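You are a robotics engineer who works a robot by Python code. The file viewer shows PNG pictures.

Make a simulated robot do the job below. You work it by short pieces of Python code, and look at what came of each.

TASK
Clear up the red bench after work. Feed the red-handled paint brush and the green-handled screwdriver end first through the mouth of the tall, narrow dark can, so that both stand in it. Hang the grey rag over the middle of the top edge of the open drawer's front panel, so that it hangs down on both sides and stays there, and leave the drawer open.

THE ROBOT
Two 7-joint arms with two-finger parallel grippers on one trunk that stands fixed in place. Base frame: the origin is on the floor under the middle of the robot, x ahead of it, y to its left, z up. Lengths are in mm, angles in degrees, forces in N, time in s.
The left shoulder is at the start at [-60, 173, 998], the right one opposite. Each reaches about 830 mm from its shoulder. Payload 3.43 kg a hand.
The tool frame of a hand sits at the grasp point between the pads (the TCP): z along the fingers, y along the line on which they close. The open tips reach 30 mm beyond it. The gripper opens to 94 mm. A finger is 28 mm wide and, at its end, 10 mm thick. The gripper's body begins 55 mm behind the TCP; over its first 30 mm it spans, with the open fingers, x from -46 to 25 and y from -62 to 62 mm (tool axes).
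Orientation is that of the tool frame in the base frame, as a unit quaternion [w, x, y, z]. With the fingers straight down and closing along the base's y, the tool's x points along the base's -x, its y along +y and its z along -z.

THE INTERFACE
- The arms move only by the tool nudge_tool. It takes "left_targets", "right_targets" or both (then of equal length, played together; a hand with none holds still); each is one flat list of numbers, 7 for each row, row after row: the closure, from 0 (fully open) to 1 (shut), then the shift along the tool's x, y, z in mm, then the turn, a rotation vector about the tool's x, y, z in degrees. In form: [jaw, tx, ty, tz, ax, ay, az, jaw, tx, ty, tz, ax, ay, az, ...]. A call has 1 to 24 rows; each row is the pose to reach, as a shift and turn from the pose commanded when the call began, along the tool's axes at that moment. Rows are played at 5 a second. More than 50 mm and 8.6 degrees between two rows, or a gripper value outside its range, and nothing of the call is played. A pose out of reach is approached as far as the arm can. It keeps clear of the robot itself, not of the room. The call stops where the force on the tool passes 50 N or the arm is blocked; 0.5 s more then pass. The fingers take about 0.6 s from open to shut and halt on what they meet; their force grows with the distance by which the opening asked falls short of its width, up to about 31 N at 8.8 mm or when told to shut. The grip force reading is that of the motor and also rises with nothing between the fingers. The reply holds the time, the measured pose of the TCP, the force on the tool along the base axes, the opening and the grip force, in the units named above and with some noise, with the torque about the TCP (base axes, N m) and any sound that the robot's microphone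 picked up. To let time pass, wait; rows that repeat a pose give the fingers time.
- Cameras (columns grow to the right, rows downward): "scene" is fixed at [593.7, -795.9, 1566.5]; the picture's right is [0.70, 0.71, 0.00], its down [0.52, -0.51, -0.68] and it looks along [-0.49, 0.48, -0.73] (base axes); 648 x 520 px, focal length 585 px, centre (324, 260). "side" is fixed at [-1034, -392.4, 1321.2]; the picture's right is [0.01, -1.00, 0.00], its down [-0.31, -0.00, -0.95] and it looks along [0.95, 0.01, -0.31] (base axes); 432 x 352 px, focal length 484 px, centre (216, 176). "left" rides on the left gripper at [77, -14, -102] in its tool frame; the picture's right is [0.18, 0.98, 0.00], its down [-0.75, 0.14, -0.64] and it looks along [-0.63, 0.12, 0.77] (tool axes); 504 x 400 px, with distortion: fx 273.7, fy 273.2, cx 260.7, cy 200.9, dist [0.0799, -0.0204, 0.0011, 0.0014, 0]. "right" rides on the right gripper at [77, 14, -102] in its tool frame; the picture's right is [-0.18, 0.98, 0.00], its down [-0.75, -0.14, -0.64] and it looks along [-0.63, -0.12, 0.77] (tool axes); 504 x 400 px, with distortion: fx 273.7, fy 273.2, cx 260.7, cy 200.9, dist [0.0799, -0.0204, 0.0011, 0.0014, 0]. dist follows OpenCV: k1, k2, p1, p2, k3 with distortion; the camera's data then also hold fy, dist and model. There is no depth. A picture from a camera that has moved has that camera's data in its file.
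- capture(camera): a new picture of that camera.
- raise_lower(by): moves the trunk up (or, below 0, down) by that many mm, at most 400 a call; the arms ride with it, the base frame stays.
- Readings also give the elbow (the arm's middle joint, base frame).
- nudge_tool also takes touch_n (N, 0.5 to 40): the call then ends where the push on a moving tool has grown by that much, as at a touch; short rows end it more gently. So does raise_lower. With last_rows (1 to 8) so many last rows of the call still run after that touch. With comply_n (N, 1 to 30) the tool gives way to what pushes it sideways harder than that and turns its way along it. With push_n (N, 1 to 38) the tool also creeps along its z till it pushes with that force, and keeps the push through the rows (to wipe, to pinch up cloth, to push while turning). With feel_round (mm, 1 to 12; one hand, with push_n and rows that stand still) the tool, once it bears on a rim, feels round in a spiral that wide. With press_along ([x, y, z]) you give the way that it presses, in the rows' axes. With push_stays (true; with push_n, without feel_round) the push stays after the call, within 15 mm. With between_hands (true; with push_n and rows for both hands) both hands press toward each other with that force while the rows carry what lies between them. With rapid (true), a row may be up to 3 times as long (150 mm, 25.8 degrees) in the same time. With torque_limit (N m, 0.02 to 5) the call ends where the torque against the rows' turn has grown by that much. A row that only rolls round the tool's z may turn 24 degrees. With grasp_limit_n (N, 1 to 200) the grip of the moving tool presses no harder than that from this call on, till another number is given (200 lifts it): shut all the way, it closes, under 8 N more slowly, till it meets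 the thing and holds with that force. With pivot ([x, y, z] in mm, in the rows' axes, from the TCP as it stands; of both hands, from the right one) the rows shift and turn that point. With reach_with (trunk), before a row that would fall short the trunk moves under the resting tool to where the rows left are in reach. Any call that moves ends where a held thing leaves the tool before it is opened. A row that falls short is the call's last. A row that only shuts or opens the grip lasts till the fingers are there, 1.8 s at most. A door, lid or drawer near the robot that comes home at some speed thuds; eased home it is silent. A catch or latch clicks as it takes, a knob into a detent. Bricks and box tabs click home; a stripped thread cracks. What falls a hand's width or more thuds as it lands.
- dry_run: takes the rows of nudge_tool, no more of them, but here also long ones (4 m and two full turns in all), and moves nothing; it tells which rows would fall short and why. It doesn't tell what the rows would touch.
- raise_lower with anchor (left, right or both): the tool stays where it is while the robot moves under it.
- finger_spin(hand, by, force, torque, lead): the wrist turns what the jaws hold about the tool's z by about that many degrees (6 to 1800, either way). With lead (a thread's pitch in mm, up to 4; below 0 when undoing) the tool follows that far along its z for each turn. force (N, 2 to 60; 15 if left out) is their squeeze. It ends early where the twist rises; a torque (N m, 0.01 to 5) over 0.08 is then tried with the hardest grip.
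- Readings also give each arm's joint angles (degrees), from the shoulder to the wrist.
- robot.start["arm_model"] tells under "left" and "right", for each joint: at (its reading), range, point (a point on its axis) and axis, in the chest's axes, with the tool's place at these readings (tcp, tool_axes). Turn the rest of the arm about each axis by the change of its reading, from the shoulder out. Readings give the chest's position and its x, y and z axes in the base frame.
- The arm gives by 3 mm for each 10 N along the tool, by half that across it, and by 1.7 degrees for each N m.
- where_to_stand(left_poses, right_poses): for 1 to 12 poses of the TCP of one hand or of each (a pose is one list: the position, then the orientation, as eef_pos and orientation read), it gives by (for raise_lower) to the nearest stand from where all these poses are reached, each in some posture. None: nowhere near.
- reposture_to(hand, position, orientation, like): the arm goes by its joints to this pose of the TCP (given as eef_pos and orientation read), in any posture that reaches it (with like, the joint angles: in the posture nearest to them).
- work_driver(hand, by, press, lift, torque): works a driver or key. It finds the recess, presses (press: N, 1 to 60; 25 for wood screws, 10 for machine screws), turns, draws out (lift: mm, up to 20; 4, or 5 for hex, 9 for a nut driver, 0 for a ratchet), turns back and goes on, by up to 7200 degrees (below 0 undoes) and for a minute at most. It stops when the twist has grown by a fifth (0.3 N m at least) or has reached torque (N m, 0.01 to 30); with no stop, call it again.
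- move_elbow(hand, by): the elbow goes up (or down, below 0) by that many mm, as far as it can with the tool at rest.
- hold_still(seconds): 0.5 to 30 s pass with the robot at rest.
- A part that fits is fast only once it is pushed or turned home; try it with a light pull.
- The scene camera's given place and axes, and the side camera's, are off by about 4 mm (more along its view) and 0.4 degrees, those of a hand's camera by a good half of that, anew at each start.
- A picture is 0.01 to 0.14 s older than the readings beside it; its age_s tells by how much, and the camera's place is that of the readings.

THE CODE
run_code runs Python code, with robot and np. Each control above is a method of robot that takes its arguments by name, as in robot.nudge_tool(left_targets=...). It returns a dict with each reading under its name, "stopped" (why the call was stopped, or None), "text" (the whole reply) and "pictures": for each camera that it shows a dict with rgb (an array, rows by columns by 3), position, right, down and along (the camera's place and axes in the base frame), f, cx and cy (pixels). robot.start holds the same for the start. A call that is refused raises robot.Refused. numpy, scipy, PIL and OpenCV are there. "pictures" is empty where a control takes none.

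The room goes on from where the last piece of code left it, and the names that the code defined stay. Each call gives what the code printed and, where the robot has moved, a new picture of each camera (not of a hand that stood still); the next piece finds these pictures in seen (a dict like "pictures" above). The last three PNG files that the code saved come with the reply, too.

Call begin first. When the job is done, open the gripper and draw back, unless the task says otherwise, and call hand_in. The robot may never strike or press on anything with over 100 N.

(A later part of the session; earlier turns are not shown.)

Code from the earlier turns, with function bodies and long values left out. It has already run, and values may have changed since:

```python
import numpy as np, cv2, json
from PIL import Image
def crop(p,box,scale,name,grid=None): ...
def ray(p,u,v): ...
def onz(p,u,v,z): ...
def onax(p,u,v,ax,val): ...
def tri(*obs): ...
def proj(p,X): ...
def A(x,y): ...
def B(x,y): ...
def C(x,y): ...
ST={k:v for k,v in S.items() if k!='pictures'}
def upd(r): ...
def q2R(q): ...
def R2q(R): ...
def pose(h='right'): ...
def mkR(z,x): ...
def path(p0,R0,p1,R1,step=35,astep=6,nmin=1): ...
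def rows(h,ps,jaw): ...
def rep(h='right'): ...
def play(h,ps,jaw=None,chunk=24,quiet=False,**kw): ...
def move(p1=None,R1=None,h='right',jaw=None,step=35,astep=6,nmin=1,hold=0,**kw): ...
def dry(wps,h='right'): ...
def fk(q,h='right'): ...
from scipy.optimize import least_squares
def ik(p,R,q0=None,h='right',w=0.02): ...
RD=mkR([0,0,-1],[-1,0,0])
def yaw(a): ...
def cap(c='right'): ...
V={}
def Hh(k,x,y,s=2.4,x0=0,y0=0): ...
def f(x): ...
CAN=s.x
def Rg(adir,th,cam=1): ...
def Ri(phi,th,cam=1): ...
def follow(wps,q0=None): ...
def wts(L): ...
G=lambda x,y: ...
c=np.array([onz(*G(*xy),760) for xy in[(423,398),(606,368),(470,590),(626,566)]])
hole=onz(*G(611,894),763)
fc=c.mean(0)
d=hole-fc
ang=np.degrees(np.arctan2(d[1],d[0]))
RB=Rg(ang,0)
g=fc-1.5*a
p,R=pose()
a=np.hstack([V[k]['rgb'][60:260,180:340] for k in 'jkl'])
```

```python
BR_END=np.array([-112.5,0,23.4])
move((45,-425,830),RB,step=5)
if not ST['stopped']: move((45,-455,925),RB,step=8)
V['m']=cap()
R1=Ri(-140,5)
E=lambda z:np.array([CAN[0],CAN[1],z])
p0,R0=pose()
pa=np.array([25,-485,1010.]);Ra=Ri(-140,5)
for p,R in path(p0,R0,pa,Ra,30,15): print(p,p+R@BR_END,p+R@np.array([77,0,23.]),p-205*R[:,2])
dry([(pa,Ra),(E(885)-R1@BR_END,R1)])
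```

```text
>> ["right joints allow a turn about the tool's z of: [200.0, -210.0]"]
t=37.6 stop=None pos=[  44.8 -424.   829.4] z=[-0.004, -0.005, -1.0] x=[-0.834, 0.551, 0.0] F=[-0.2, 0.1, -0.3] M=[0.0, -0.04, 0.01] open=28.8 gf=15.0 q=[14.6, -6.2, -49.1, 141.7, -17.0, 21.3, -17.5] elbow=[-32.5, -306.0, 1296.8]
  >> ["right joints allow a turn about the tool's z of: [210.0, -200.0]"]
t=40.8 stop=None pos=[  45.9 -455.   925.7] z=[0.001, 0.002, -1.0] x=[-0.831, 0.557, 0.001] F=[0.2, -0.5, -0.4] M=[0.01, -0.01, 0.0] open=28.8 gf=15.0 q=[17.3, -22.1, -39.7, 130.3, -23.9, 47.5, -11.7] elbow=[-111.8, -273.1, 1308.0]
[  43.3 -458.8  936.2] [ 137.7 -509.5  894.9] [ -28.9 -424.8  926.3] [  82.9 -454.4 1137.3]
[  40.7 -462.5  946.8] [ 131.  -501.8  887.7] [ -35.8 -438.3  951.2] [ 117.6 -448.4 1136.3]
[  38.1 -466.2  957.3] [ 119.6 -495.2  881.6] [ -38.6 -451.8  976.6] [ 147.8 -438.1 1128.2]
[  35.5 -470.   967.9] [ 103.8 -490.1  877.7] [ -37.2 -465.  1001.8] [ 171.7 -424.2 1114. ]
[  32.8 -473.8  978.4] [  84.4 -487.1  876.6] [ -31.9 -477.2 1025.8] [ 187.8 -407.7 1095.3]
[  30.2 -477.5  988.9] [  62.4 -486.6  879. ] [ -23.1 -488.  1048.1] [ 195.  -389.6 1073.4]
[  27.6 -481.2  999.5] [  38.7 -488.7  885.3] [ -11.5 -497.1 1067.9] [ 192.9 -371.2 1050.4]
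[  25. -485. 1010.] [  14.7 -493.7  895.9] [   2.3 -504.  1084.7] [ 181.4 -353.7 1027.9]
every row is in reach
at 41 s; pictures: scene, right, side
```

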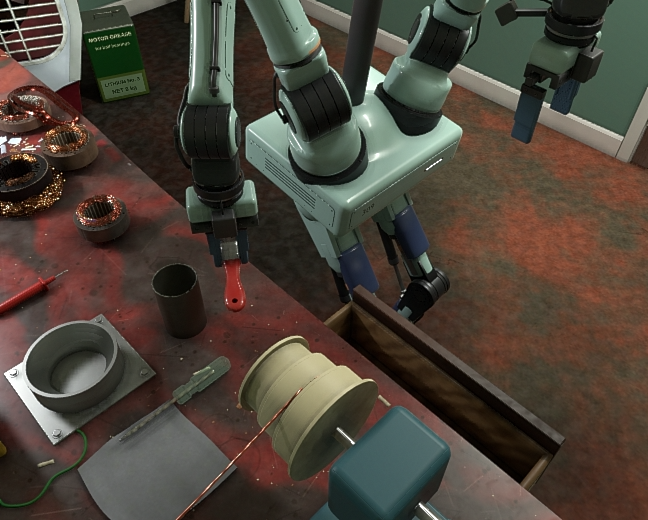

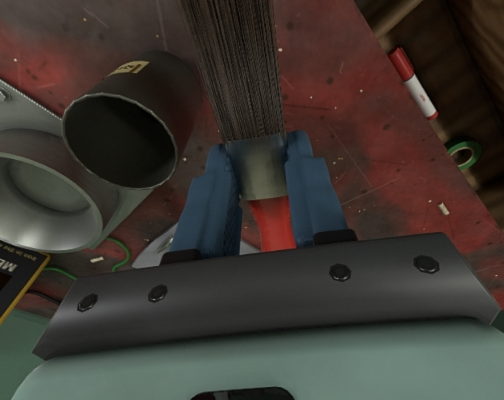

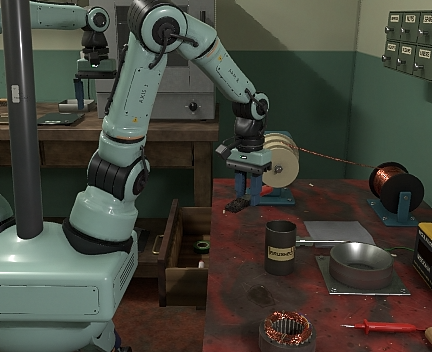

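```python
move(pa,Ra,step=8,astep=3)
if not ST['stopped']:
    move(E(885)-R1@BR_END,R1,step=8,hold=2)
V['n']=cap();V['s']=cap('scene');V['t']=cap('side')
def mark(p,pts,box,scale,cols=None):
    im=Image.fromarray(p['rgb']).crop(box);im=np.array(im.resize((int(im.width*scale),int(im.height*scale)),Image.BICUBIC))
    for X in pts:
        u,v=proj(p,X);cv2.circle(im,(int((u+.5-box[0])*scale),int((v+.5-box[1])*scale)),2,(0,255,255),-1)
    return im
ring=[np.array([CAN[0]+CAN[3]*np.cos(t),CAN[1]+CAN[3]*np.sin(t),CAN[2]]) for t in np.linspace(0,2*np.pi,12,endpoint=False)]
p,R=pose()
Image.fromarray(np.hstack([mark(V['s'],ring+[p+R@BR_END],(120,130,260,350),4),mark(V['t'],ring+[p+R@BR_END],(210,80,350,300),4)])).save('a.png')
```

```text
>> ["right joints allow a turn about the tool's z of: [180.0, -150.0]"]
  >> ["right joints allow a turn about the tool's z of: [190.0, -150.0]"]
t=48.9 stop=None pos=[  26.  -485.1 1007.7] z=[-0.762, -0.641, -0.089] x=[-0.068, -0.058, 0.996] F=[0.6, 0.3, -0.1] M=[0.03, -0.02, 0.02] open=28.8 gf=15.3 q=[14.2, 4.2, -19.0, 135.7, -79.1, 99.9, -19.5] elbow=[37.5, -305.7, 1285.6]
  >> ["right joints allow a turn about the tool's z of: [190.0, -150.0]"]
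t=50.6 stop=None pos=[   1.1 -521.7 1000.6] z=[-0.762, -0.643, -0.081] x=[-0.06, -0.054, 0.997] F=[-0.2, -1.1, -0.9] M=[0.01, -0.02, -0.02] open=28.8 gf=15.3 q=[19.2, 5.2, -23.4, 134.7, -86.1, 93.9, -20.3] elbow=[35.0, -314.8, 1279.4]
at 51 s; pictures: scene, right, side, a.png
```

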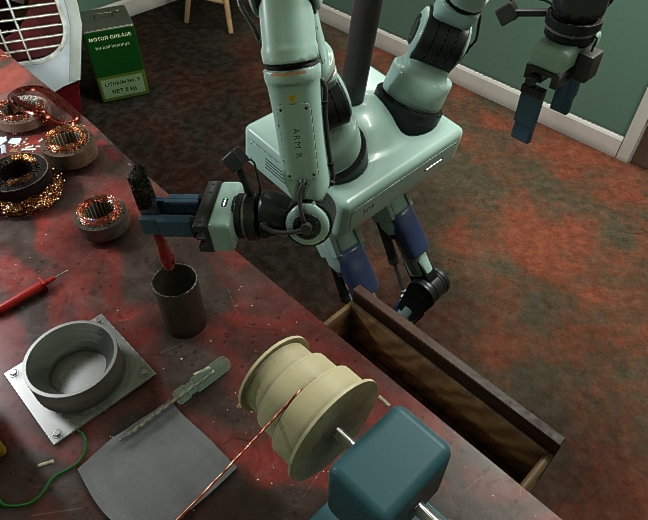

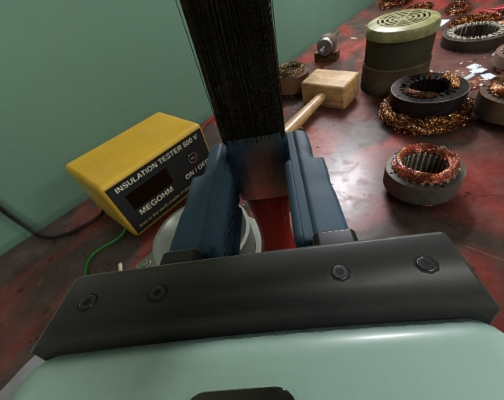

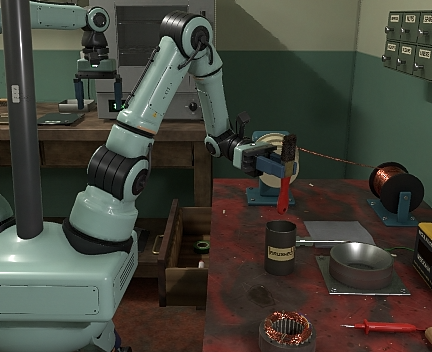

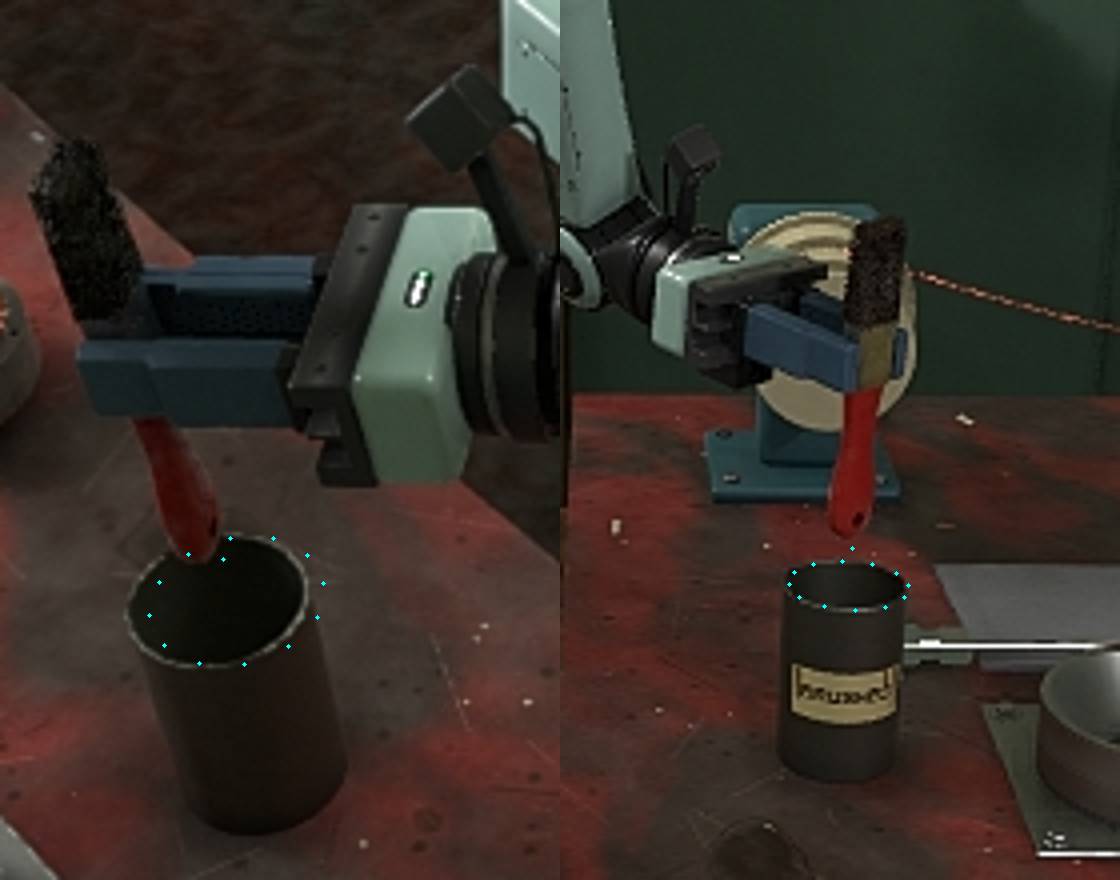

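```python
dd=np.array([np.cos(np.radians(-140)),np.sin(np.radians(-140)),0])
move(E(850)+2*dd-R1@BR_END,R1,step=5,touch_n=3)
if not ST['stopped']: move(E(775)+5*dd-R1@BR_END,R1,step=5,touch_n=3,hold=1)
V['s']=cap('scene');V['t']=cap('side')
p,R=pose();print(p+R@BR_END)
Image.fromarray(np.hstack([mark(V['s'],[],(120,200,260,350),5),mark(V['t'],[],(210,150,330,300),5)])).save('a.png')
```

```text
>> ["right joints allow a turn about the tool's z of: [180.0, -150.0]"]
t=52.6 stop=None pos=[  -0.8 -521.4  962.8] z=[-0.763, -0.64, -0.088] x=[-0.066, -0.059, 0.996] F=[0.1, 0.5, -0.1] M=[-0.01, -0.03, -0.03] open=28.8 gf=14.7 q=[20.9, 12.2, -24.1, 134.7, -85.5, 89.5, -14.0] elbow=[66.7, -322.7, 1263.7]
  >> ["right joints allow a turn about the tool's z of: [170.0, -170.0]"]
t=56.2 stop=None pos=[  -1.4 -524.8  889.2] z=[-0.762, -0.641, -0.09] x=[-0.067, -0.06, 0.996] F=[0.0, 0.1, -1.2] M=[0.01, -0.01, 0.03] open=28.8 gf=14.6 q=[24.7, 27.6, -23.8, 131.5, -84.8, 82.6, -3.1] elbow=[127.8, -352.3, 1203.5]
[ -11.7 -533.   775.1]
at 56 s; pictures: scene, right, side, a.png
```

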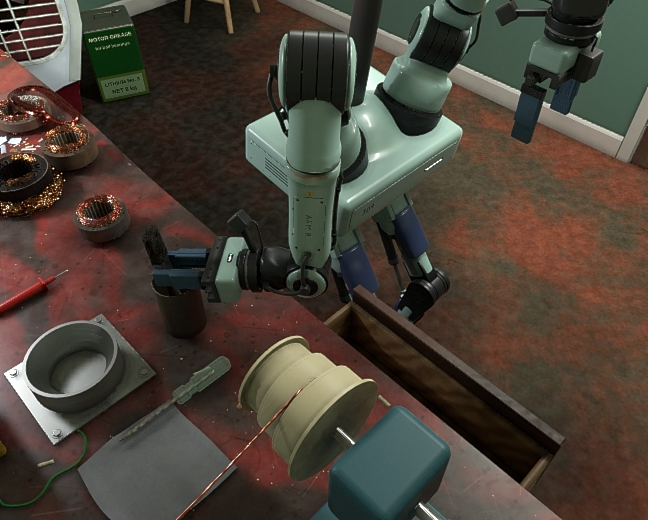

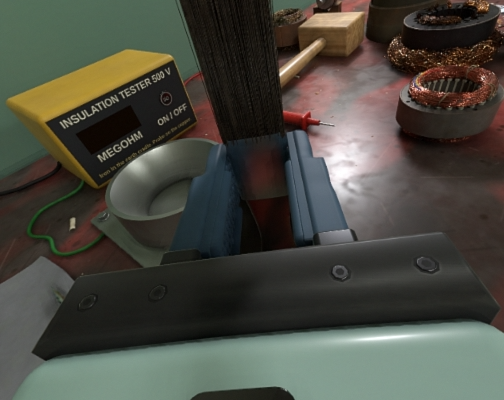

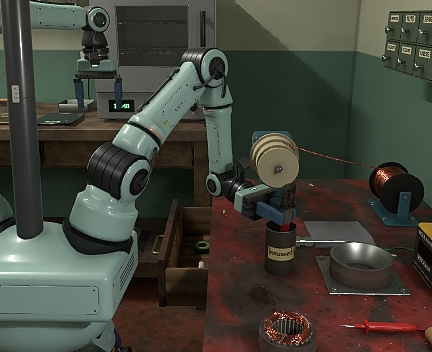

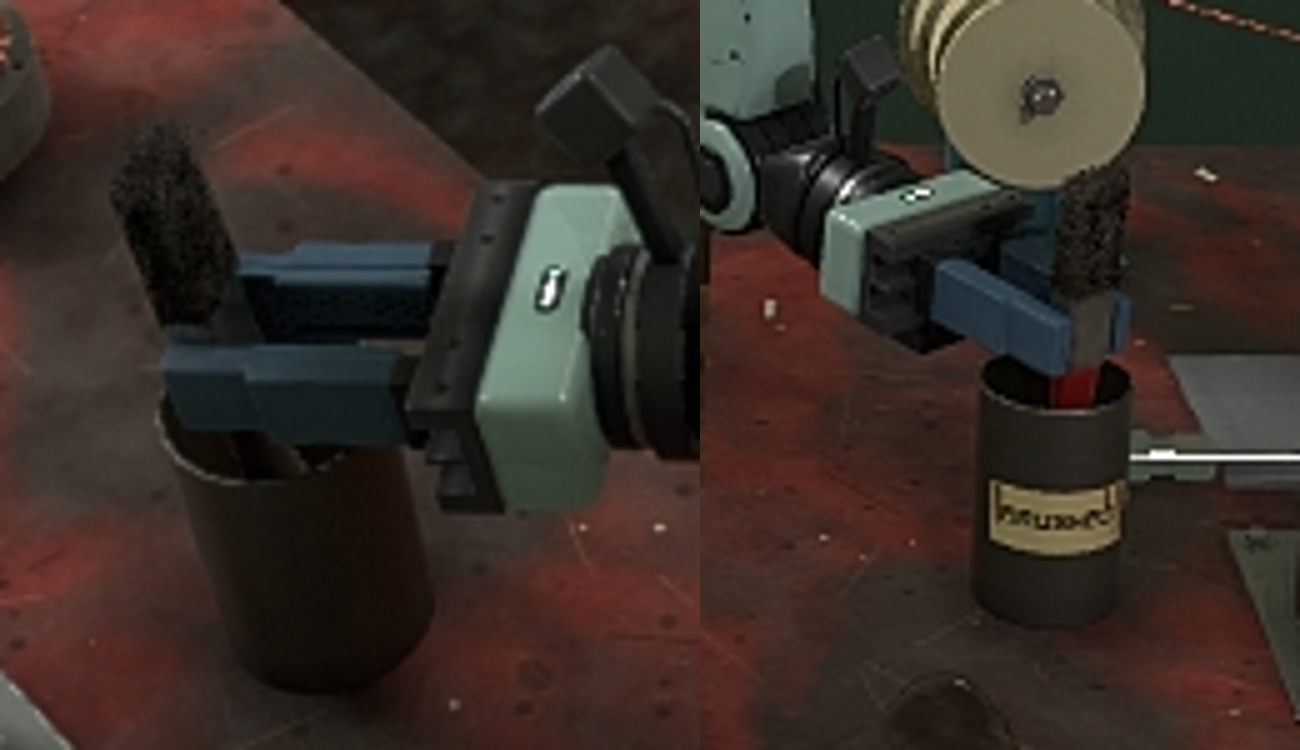

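```python
p,R=pose()
move((p[0],p[1],881),R1,step=1.5,touch_n=2)
p,R=pose()
play('right',[(p,R)]*6,jaw=[0.70,0.66,0.62,0.58,0.55,0.55])
V['o']=cap()
move(p+[0,0,8],R,step=4)
move(p-55*R[:,2]+[0,0,20],R,step=10,hold=1)
V['p']=cap();V['s']=cap('scene');V['t']=cap('side')
Image.fromarray(np.hstack([mark(V['s'],[],(120,200,260,350),5),mark(V['t'],[],(210,150,330,300),5)])).save('a.png')
```

```text
>> ["right joints allow a turn about the tool's z of: [170.0, -170.0]"]
t=57.8 stop=None pos=[  -1.5 -525.2  881.8] z=[-0.762, -0.641, -0.088] x=[-0.071, -0.053, 0.996] F=[-0.3, -0.9, -0.8] M=[-0.02, 0.0, 0.02] open=28.8 gf=14.3 q=[25.1, 29.3, -23.7, 131.0, -84.8, 82.0, -1.6] elbow=[136.0, -349.4, 1197.9]
  >> ["right joints allow a turn about the tool's z of: [170.0, -170.0]"]
t=59.2 stop=None pos=[  -1.5 -525.3  881.7] z=[-0.767, -0.636, -0.089] x=[-0.073, -0.052, 0.996] F=[-1.6, 0.2, 0.3] M=[-0.02, -0.01, -0.02] open=42.7 gf=0.0 q=[25.1, 29.4, -23.8, 130.7, -84.4, 82.0, -1.8] elbow=[133.4, -349.9, 1195.5]
  >> ["right joints allow a turn about the tool's z of: [170.0, -170.0]"]
t=60.2 stop=None pos=[  -1.7 -524.3  890.8] z=[-0.758, -0.646, -0.088] x=[-0.071, -0.053, 0.996] F=[-0.6, -1.1, 0.2] M=[-0.01, -0.01, -0.02] open=42.7 gf=0.0 q=[24.6, 27.6, -24.0, 131.7, -85.0, 82.5, -2.6] elbow=[128.1, -346.9, 1203.3]
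  >> ["right joints allow a turn about the tool's z of: [180.0, -160.0]"]
t=61.9 stop=None pos=[  39.9 -490.1  906.2] z=[-0.764, -0.639, -0.088] x=[-0.071, -0.053, 0.996] F=[0.1, -1.0, 0.0] M=[0.0, 0.04, -0.03] open=42.7 gf=0.1 q=[18.0, 25.8, -20.2, 130.3, -76.4, 89.0, -5.7] elbow=[131.7, -330.3, 1216.1]
at 62 s; pictures: scene, right, side, a.png
```

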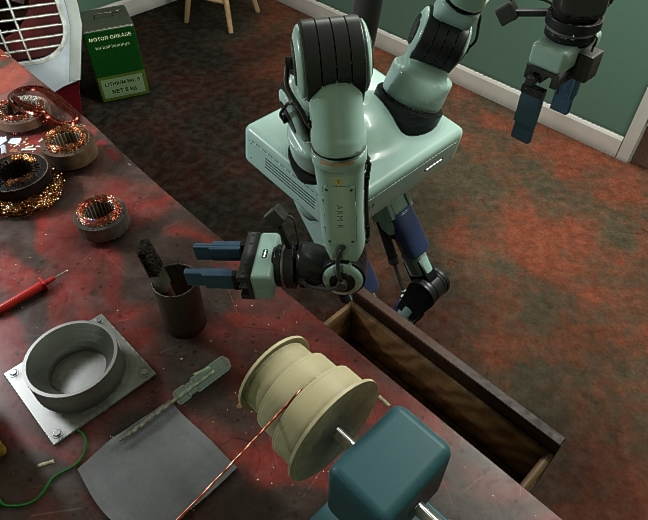

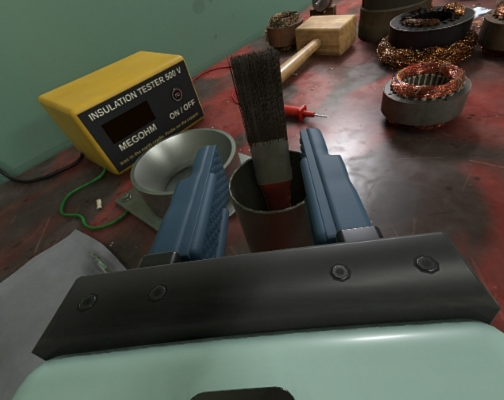

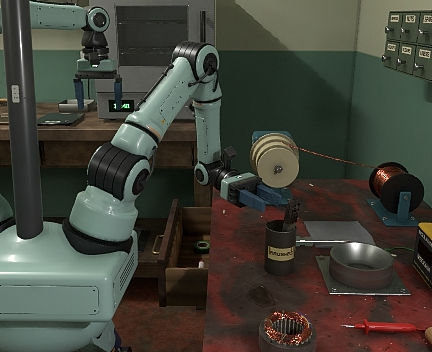

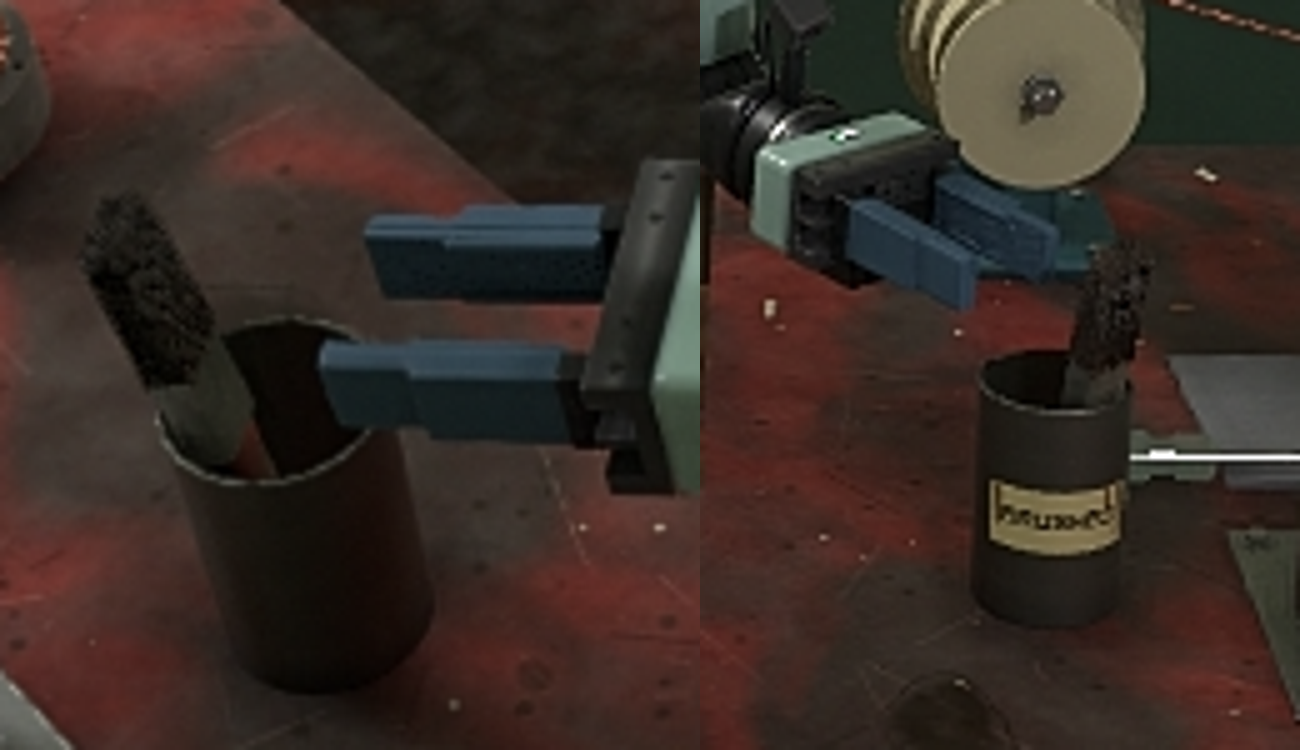

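```python
p,R=pose()
move((45,-485,1040),R,step=25)
move((60,-520,1040),RD,step=25,astep=6,jaw=0.0,hold=1)
V['q']=cap()
crop(V['q'],(130,0,400,200),4,'a.png',20)
RS=Rg(-90,0)
move((20,-540,1020),RS,step=25,astep=6,hold=1)
V['r']=cap()
crop(V['r'],(130,0,400,200),4,'b.png',20)
```

```text
>> ["right joints allow a turn about the tool's z of: [190.0, -140.0]"]
t=63.6 stop=None pos=[  46.1 -485.7 1038.3] z=[-0.765, -0.638, -0.09] x=[-0.072, -0.055, 0.996] F=[0.3, -0.7, 0.0] M=[0.02, 0.02, -0.02] open=42.7 gf=0.2 q=[10.5, 1.2, -18.7, 131.2, -78.1, 104.9, -25.7] elbow=[21.9, -301.1, 1293.8]
  >> ["right joints allow a turn about the tool's z of: [240.0, -160.0]"]
t=67.2 stop=None pos=[  59.3 -518.8 1039.9] z=[-0.006, -0.004, -1.0] x=[-1.0, -0.004, 0.006] F=[-0.6, 0.1, 0.4] M=[-0.02, -0.03, -0.02] open=94.1 gf=0.2 q=[8.6, -22.8, -41.7, 103.8, -22.4, 73.1, -49.6] elbow=[-115.9, -287.6, 1301.0]
  >> ["right joints allow a turn about the tool's z of: [160.0, -240.0]"]
t=70.9 stop=None pos=[  21.1 -541.6 1020.8] z=[0.0, 0.003, -1.0] x=[0.003, 1.0, 0.003] F=[-0.2, 0.5, -0.6] M=[-0.03, -0.01, 0.0] open=94.1 gf=0.0 q=[31.3, -15.4, -37.7, 104.3, -9.1, 66.5, 20.8] elbow=[-76.6, -270.7, 1311.9]
at 71 s; pictures: scene, right, side, a.png, b.png
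```

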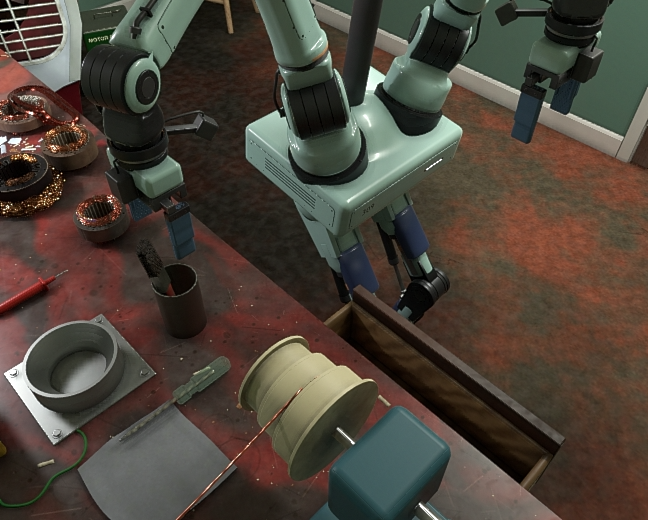

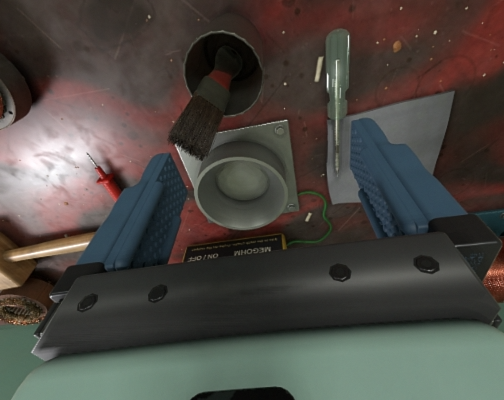

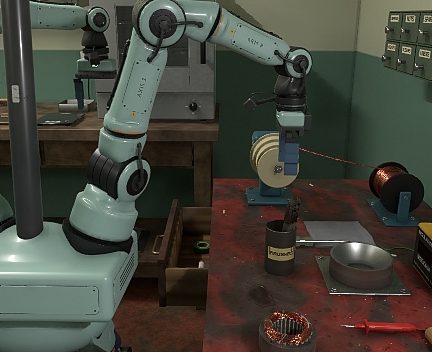

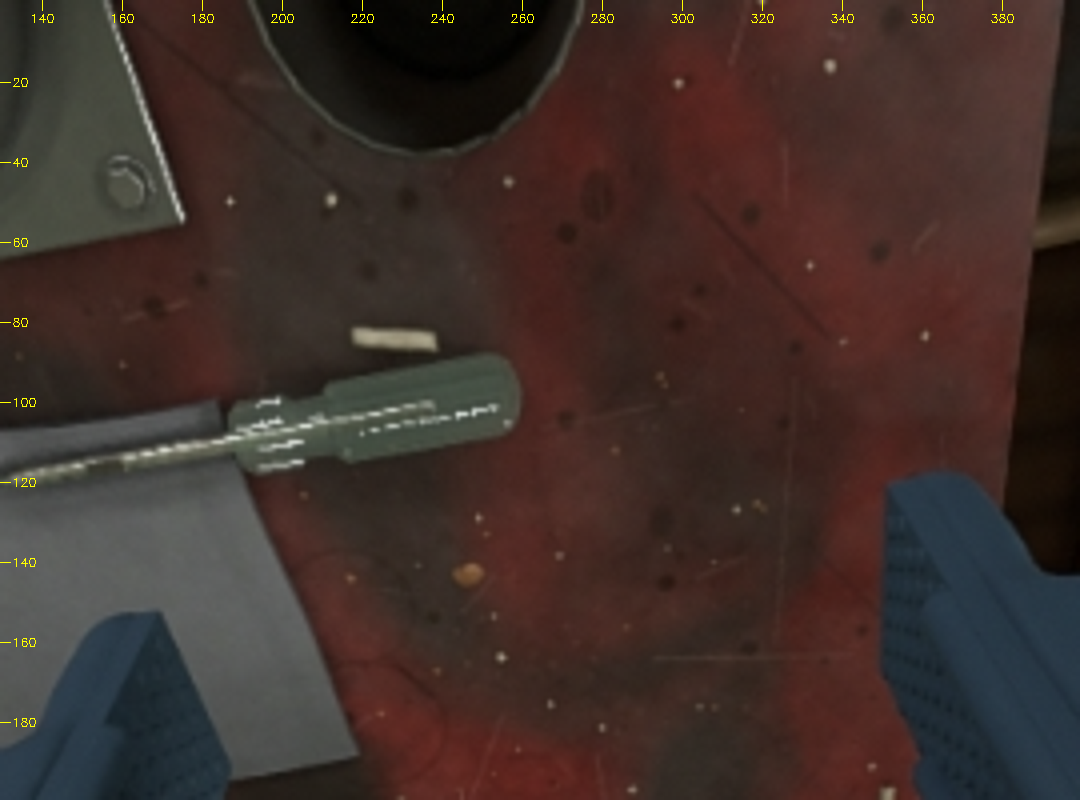

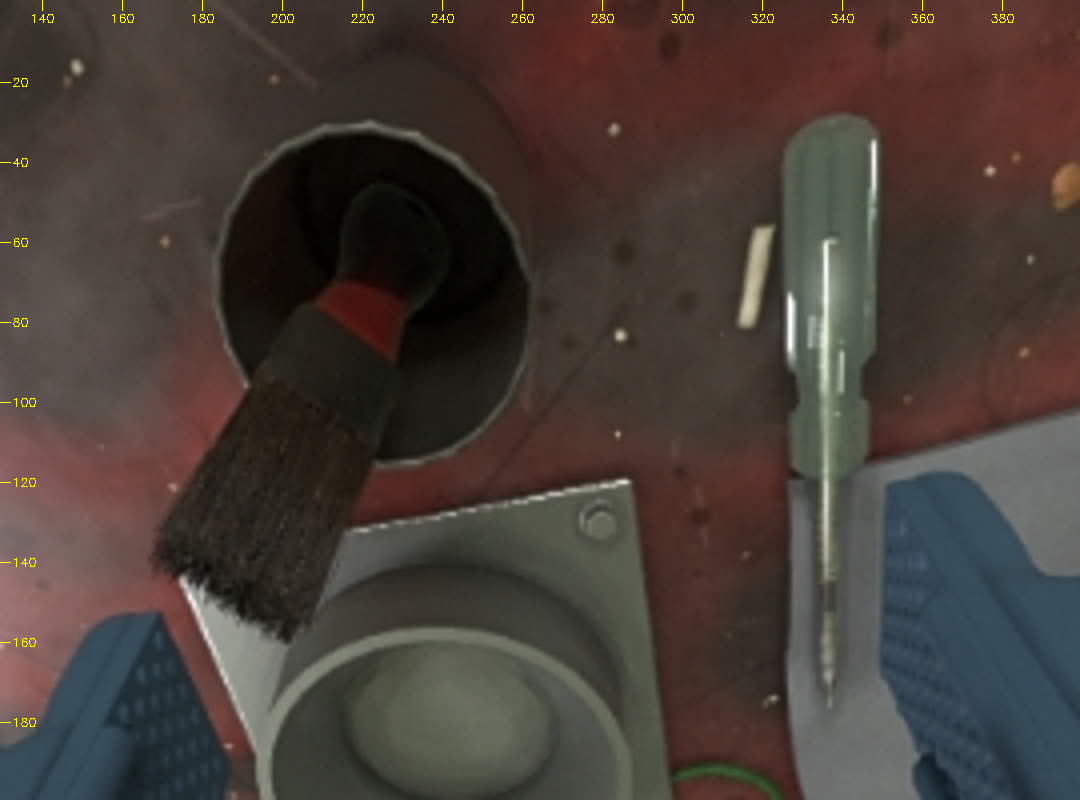

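```python
Q=lambda x,y:Hh('q',x,y,s=4,x0=130);Rr=lambda x,y:Hh('r',x,y,s=4,x0=130)
print('offcut',tri(Q(437,341),Rr(764,227)),tri(Q(353,336),Rr(746,326)))
print('shaft inner end',tri(Q(434,404),Rr(830,240)))
print('crumb',tri(Q(468,574),Rr(1068,187)),'plate',tri(Q(184,222),Rr(630,481)))
print('tip',tri(Hh('a',194,202),Hh('c',183,450),Rr(829,707)))
for n,xy in dict(endL=(784,160),endR=(878,140),shL=(787,372),shR=(874,352),colL=(792,470),colR=(866,462),end=(835,114),tip=(829,707)).items(): print(n,onz(*Rr(*xy),763.5))
for n,xy in dict(a=(490,353),b=(498,436),c=(330,384),d=(345,462),e=(521,394),f=(232,437)).items(): print(n,onz(*Q(*xy),763.5))
rim=[(218,272),(250,178),(360,124),(470,172),(531,300),(500,415),(410,463),(235,360)]
P=np.array([onz(*Rr(*xy),863) for xy in rim]);s=least_squares(lambda x:np.hypot(P[:,0]-x[0],P[:,1]-x[1])-x[2],[-9,-530,34]);print('can',s.x)
print('brush foot',onz(*Rr(390,185),762),'ferrule low',onz(*Rr(355,332),848),'ferrule top',onz(*Rr(320,408),884),'bristle top',onz(*Rr(155,560),940),onz(*Rr(290,640),940))
```

```text
offcut (array([  85.9, -551.6,  784.3]), array([0.2, 0.2])) (array([  80.2, -577.1,  782.3]), array([0.4, 0.4]))
shaft inner end (array([ 101.7, -555.9,  792.8]), array([0., 0.]))
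crumb (array([ 166.3, -559.4,  782.1]), array([0.6, 0.6])) plate (array([  41.1, -615.4,  786.7]), array([0.3, 0.3]))
tip (array([ 109. , -727.9,  769.6]), array([2.6, 2.2, 3.3]))
endL [  94.8 -541.   763.5]
endR [ 120.4 -541.4  763.5]
shL [  94.4 -599.4  763.5]
shR [ 121.1 -598.6  763.5]
colL [  95.3 -632.1  763.5]
colR [ 119.4 -634.2  763.5]
end [ 108.7 -532.9  763.5]
tip [ 106.9 -733.1  763.5]
a [  98.7 -538.   763.5]
b [ 126.2 -540.9  763.5]
c [  98.9 -593.3  763.5]
d [ 125.7 -596.2  763.5]
e [ 113.6 -530.4  763.5]
f [ 110.3 -632.3  763.5]
can [ -11.1 -532.3   34.8]
brush foot [ -16.1 -526.   762. ] ferrule low [ -20.1 -539.3  848. ] ferrule top [ -24.7 -543.2  884. ] bristle top [ -48.6 -546.2  940. ] [ -30.  -566.7  940. ]
at 71 s; pictures: none, as the robot has not moved
```

```python
print('offcut',onz(*Q(437,341),752),onz(*Q(353,336),752),onz(*Rr(764,227),752),onz(*Rr(746,326),752))
move((110,-580,1010),RS,step=25,jaw=0.5)
move((110,-580,850),RS,step=20,hold=2)
V['u']=cap();crop(V['u'],(130,0,400,260),4,'a.png',20)
```

```text
offcut [  95.1 -556.   752. ] [  88.6 -583.6  752. ] [  90.5 -559.6  752. ] [  83.9 -586.7  752. ]
  >> ["right joints allow a turn about the tool's z of: [140.0, -190.0]"]
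t=72.3 stop=None pos=[ 110.1 -578.8 1008.3] z=[0.001, 0.001, -1.0] x=[0.004, 1.0, 0.001] F=[0.8, -0.1, 0.5] M=[-0.03, 0.03, 0.0] open=64.2 gf=0.1 q=[28.2, -0.6, -37.1, 90.6, -1.0, 68.3, 23.5] elbow=[-5.9, -312.0, 1290.1]
  >> ["right joints allow a turn about the tool's z of: [200.0, -200.0]"]
t=74.8 stop=None pos=[ 109.3 -581.2  852.3] z=[-0.003, -0.003, -1.0] x=[0.001, 1.0, -0.003] F=[-0.9, 0.6, 1.1] M=[0.0, -0.01, 0.01] open=47.0 gf=0.1 q=[35.2, 15.3, -36.6, 102.6, 13.7, 43.9, 11.4] elbow=[55.4, -356.1, 1245.6]
at 75 s; pictures: scene, right, side, a.png
```

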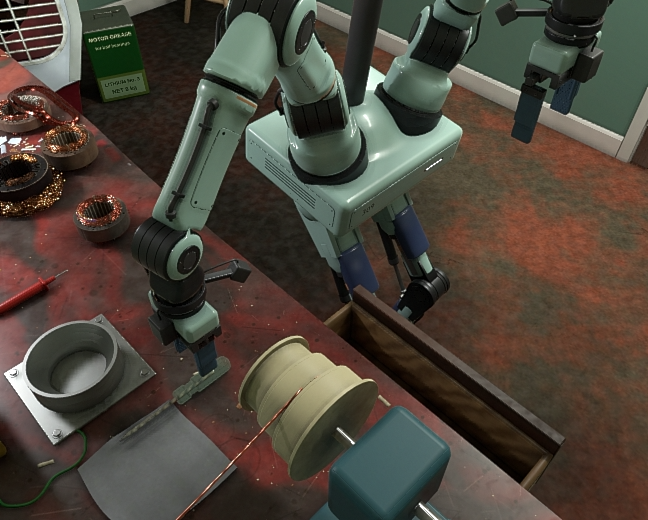

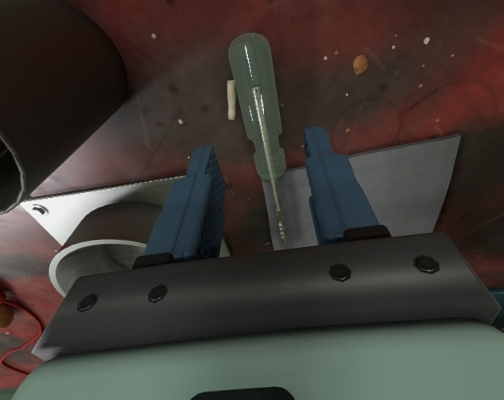

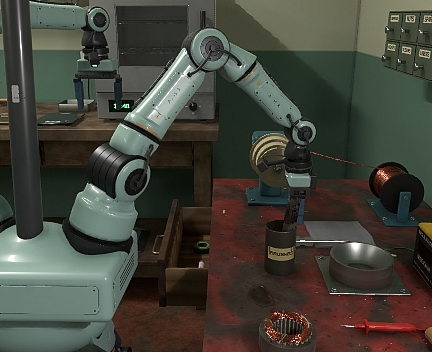

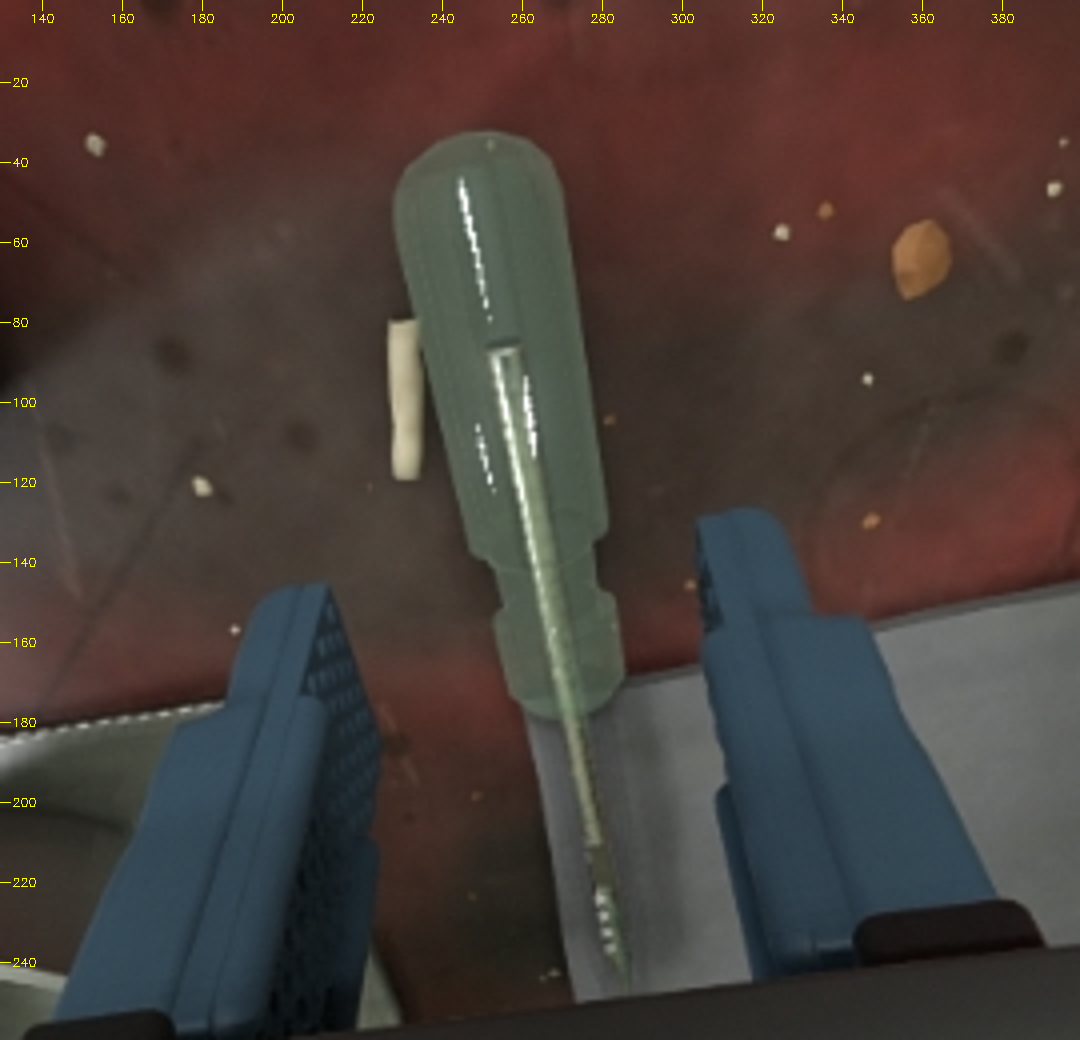

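```python
U=lambda x,y:Hh('u',x,y,s=4,x0=130)
pts={n:onz(*U(*xy),763.5) for n,xy in dict(endL=(395,210),endR=(562,190),shL=(471,552),shR=(607,528),end=(478,132),tip=(626,978)).items()}
for n,v in pts.items():print(n,v)
print('tip',tri(Hh('a',194,202),Hh('c',183,450),U(626,978)))
xs=np.mean([pts[k][0] for k in('endL','endR','shL','shR')]);print(xs)
g=np.array([xs+0.5,-580,784.])
move((g[0],g[1],800),RS,step=8,touch_n=5)
if not ST['stopped']: move(g,RS,step=2,touch_n=2.5,hold=1)
p,R=pose()
play('right',[(p,R)]*4,jaw=1.0,grasp_limit_n=18)
V['v']=cap();PG=pose()
move(p+[0,0,15],RS,step=2.5,hold=8)
V['w']=cap()
a=np.hstack([V[k]['rgb'][20:260,160:360] for k in 'vw'])
Image.fromarray(a).resize((400*3,240*3),Image.BICUBIC).save('a.png')
```

```text
endL [  96.8 -540.5  763.5]
endR [ 122.6 -542.6  763.5]
shL [  95.9 -598.7  763.5]
shR [ 122.1 -598.6  763.5]
end [ 111.6 -533.   763.5]
tip [ 109.5 -726.2  763.5]
tip (array([ 111.3, -730.2,  763.9]), array([2.7, 1.3, 3.5]))
109.34959357879308
  >> ["right joints allow a turn about the tool's z of: [200.0, -240.0]"]
t=77.3 stop=None pos=[ 109.9 -579.3  799.3] z=[0.003, 0.003, -1.0] x=[-0.006, 1.0, 0.003] F=[-0.4, 0.3, 0.2] M=[0.0, 0.01, 0.01] open=47.0 gf=0.1 q=[39.9, 21.9, -32.9, 103.4, 20.3, 37.9, 5.6] elbow=[76.1, -374.9, 1220.6]
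  >> ["right joints allow a turn about the tool's z of: [200.0, -240.0]"]
t=79.5 stop=None pos=[ 110.3 -579.8  783.4] z=[-0.006, -0.003, -1.0] x=[-0.0, 1.0, -0.003] F=[0.0, 0.5, -0.1] M=[-0.06, 0.0, -0.01] open=47.0 gf=0.1 q=[40.7, 24.0, -32.1, 103.4, 21.6, 35.8, 5.2] elbow=[79.1, -381.1, 1211.1]
  >> ["right joints allow a turn about the tool's z of: [200.0, -240.0]"]
t=81.5 stop=None pos=[ 110.3 -579.8  783.2] z=[-0.006, -0.003, -1.0] x=[-0.0, 1.0, -0.003] F=[0.9, 0.4, -0.2] M=[0.0, 0.01, -0.02] open=25.7 gf=18.5 q=[40.7, 24.0, -32.1, 103.4, 21.7, 35.8, 5.1] elbow=[79.1, -381.1, 1211.1]
  >> ["right joints allow a turn about the tool's z of: [200.0, -240.0]"]
t=84.6 stop=None pos=[ 111.1 -579.3  800.3] z=[0.004, -0.001, -1.0] x=[0.0, 1.0, -0.001] F=[0.1, -0.3, -1.5] M=[0.01, 0.0, 0.02] open=25.7 gf=18.5 q=[39.8, 21.7, -32.9, 103.7, 20.4, 37.4, 5.9] elbow=[74.0, -373.2, 1220.7]
at 85 s; pictures: scene, right, side, a.png
```

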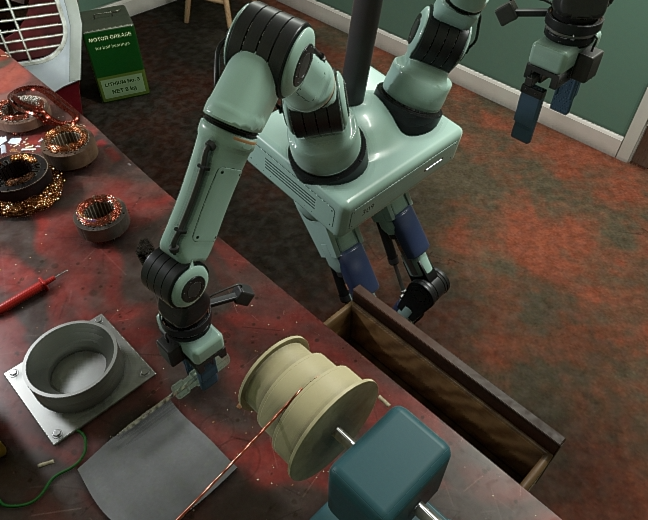

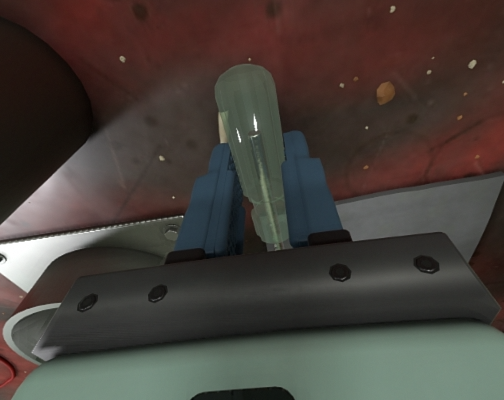

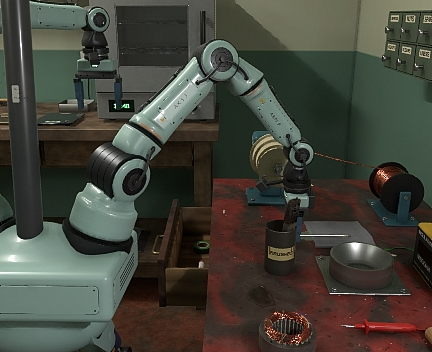

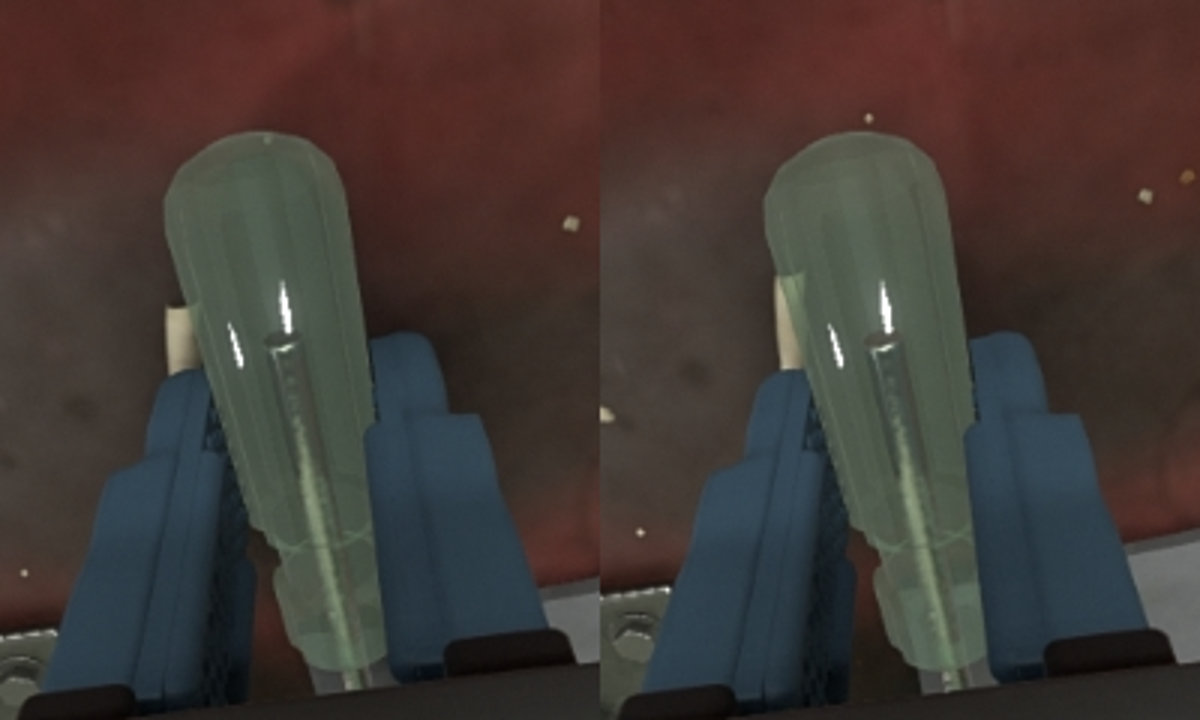

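```python
SD_TIP=np.array([-153,0,19.3])
move((105,-575,900),RS,step=8)
if not ST['stopped']: move((50,-540,1020),RS,step=10)
p0,R0=pose()
pa=np.array([40,-485,1065.]);Ra=Ri(-140,5)
for p,R in path(p0,R0,pa,Ra,30,15): print(p,p+R@SD_TIP,p-205*R[:,2])
E2=lambda z,o:np.array([-10,-531,z])-o*dd
dry([(pa,Ra),(E2(885,12)-Ra@SD_TIP,Ra),(E2(755,20)-Ra@SD_TIP,Ra)])
print(follow([(pa,Ra)]))
```

```text
>> ["right joints allow a turn about the tool's z of: [200.0, -190.0]"]
t=87.7 stop=None pos=[ 102.6 -575.   899.9] z=[0.004, -0.001, -1.0] x=[0.0, 1.0, -0.001] F=[0.3, 0.6, -0.6] M=[0.02, 0.02, -0.01] open=25.7 gf=18.2 q=[32.5, 8.2, -37.9, 102.4, 7.7, 49.5, 15.5] elbow=[34.3, -336.4, 1268.7]
  >> ["right joints allow a turn about the tool's z of: [150.0, -250.0]"]
t=90.9 stop=None pos=[  53.7 -542.6 1018.7] z=[-0.003, 0.003, -1.0] x=[0.0, 1.0, 0.003] F=[-0.1, -1.5, -1.4] M=[-0.01, -0.03, -0.02] open=25.7 gf=18.1 q=[31.0, -12.8, -34.4, 102.5, -8.3, 66.8, 24.3] elbow=[-62.9, -278.9, 1309.9]
[  52.3 -536.8 1023.3] [  74.8 -685.8  990.3] [  87.  -549.7 1225. ]
[  51.  -531.1 1028. ] [  92.4 -671.3  978.8] [ 120.3 -549.7 1220. ]
[  49.6 -525.3 1032.6] [ 105.3 -652.5  965.5] [ 152.  -542.6 1209.3]
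[  48.2 -519.6 1037.2] [ 112.6 -630.3  951.3] [ 180.  -528.8 1194. ]
[  46.9 -513.8 1041.8] [ 113.8 -605.7  937.6] [ 202.5 -508.5 1175.2]
[  45.5 -508.  1046.5] [ 108.7 -579.8  925.5] [ 217.9 -482.8 1154.4]
[  44.1 -502.3 1051.1] [  97.6 -554.   916. ] [ 225.4 -452.9 1133.2]
[  42.7 -496.5 1055.7] [  81.  -529.5  910. ] [ 224.2 -420.3 1113.2]
[  41.4 -490.8 1060.4] [  59.9 -507.4  908.2] [ 214.3 -386.7 1096. ]
[  40. -485. 1065.] [  35.5 -488.8  910.9] [ 196.4 -353.7 1082.9]
every row is in reach
[(array([ 13. ,  -3.8, -14.7, 131.5, -79.6, 107.8, -30.3]), np.float64(0.0027670632411773213))]
at 91 s; pictures: scene, right, side
```

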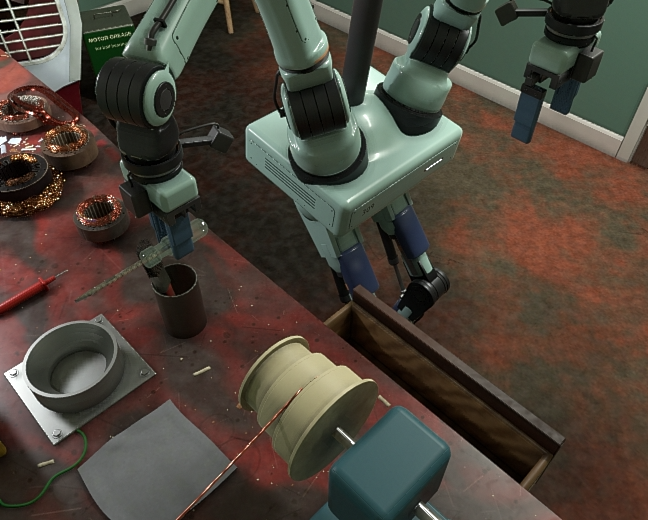

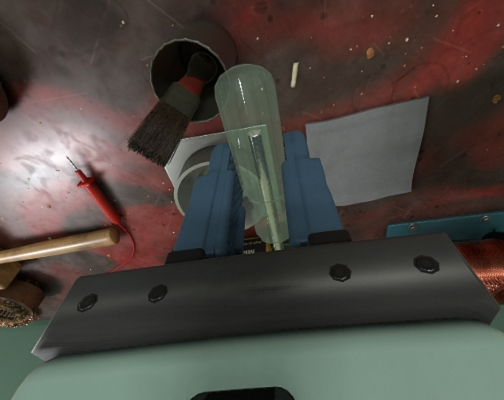

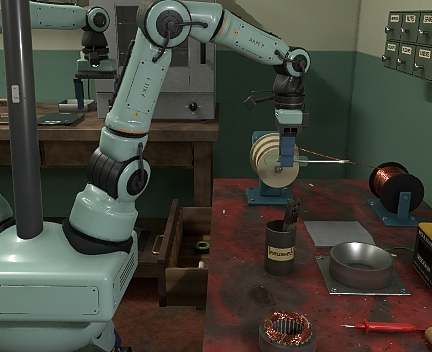

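```python
move(pa,Ra,step=8,astep=3.3)
if not ST['stopped']: move(E2(880,14)-Ra@SD_TIP,Ra,step=8,hold=2)
V['s']=cap('scene');V['t']=cap('side')
p,R=pose();print(p+R@SD_TIP)
Image.fromarray(np.hstack([mark(V['s'],ring+[p+R@SD_TIP],(120,130,260,350),4),mark(V['t'],ring+[p+R@SD_TIP],(210,80,350,300),4)])).save('a.png')
```

```text
>> ["right joints allow a turn about the tool's z of: [170.0, -160.0]"]
  >> ["right joints allow a turn about the tool's z of: [200.0, -140.0]"]
t=100.9 stop=None pos=[  40.1 -485.4 1065.6] z=[-0.764, -0.639, -0.085] x=[-0.069, -0.049, 0.996] F=[-0.7, -0.2, -0.1] M=[-0.01, -0.03, -0.04] open=25.7 gf=18.1 q=[13.6, -3.7, -14.4, 131.3, -79.9, 107.7, -30.1] elbow=[-5.3, -295.5, 1300.3]
  >> ["right joints allow a turn about the tool's z of: [190.0, -140.0]"]
t=103.0 stop=None pos=[   3.1 -518.  1033.9] z=[-0.76, -0.644, -0.088] x=[-0.066, -0.057, 0.996] F=[0.0, 0.3, -1.4] M=[0.02, 0.01, -0.01] open=25.7 gf=18.1 q=[18.9, -1.6, -20.4, 134.2, -86.3, 97.9, -26.7] elbow=[5.1, -305.7, 1291.3]
[  -1.4 -521.6  879.8]
at 103 s; pictures: scene, right, side, a.png
```

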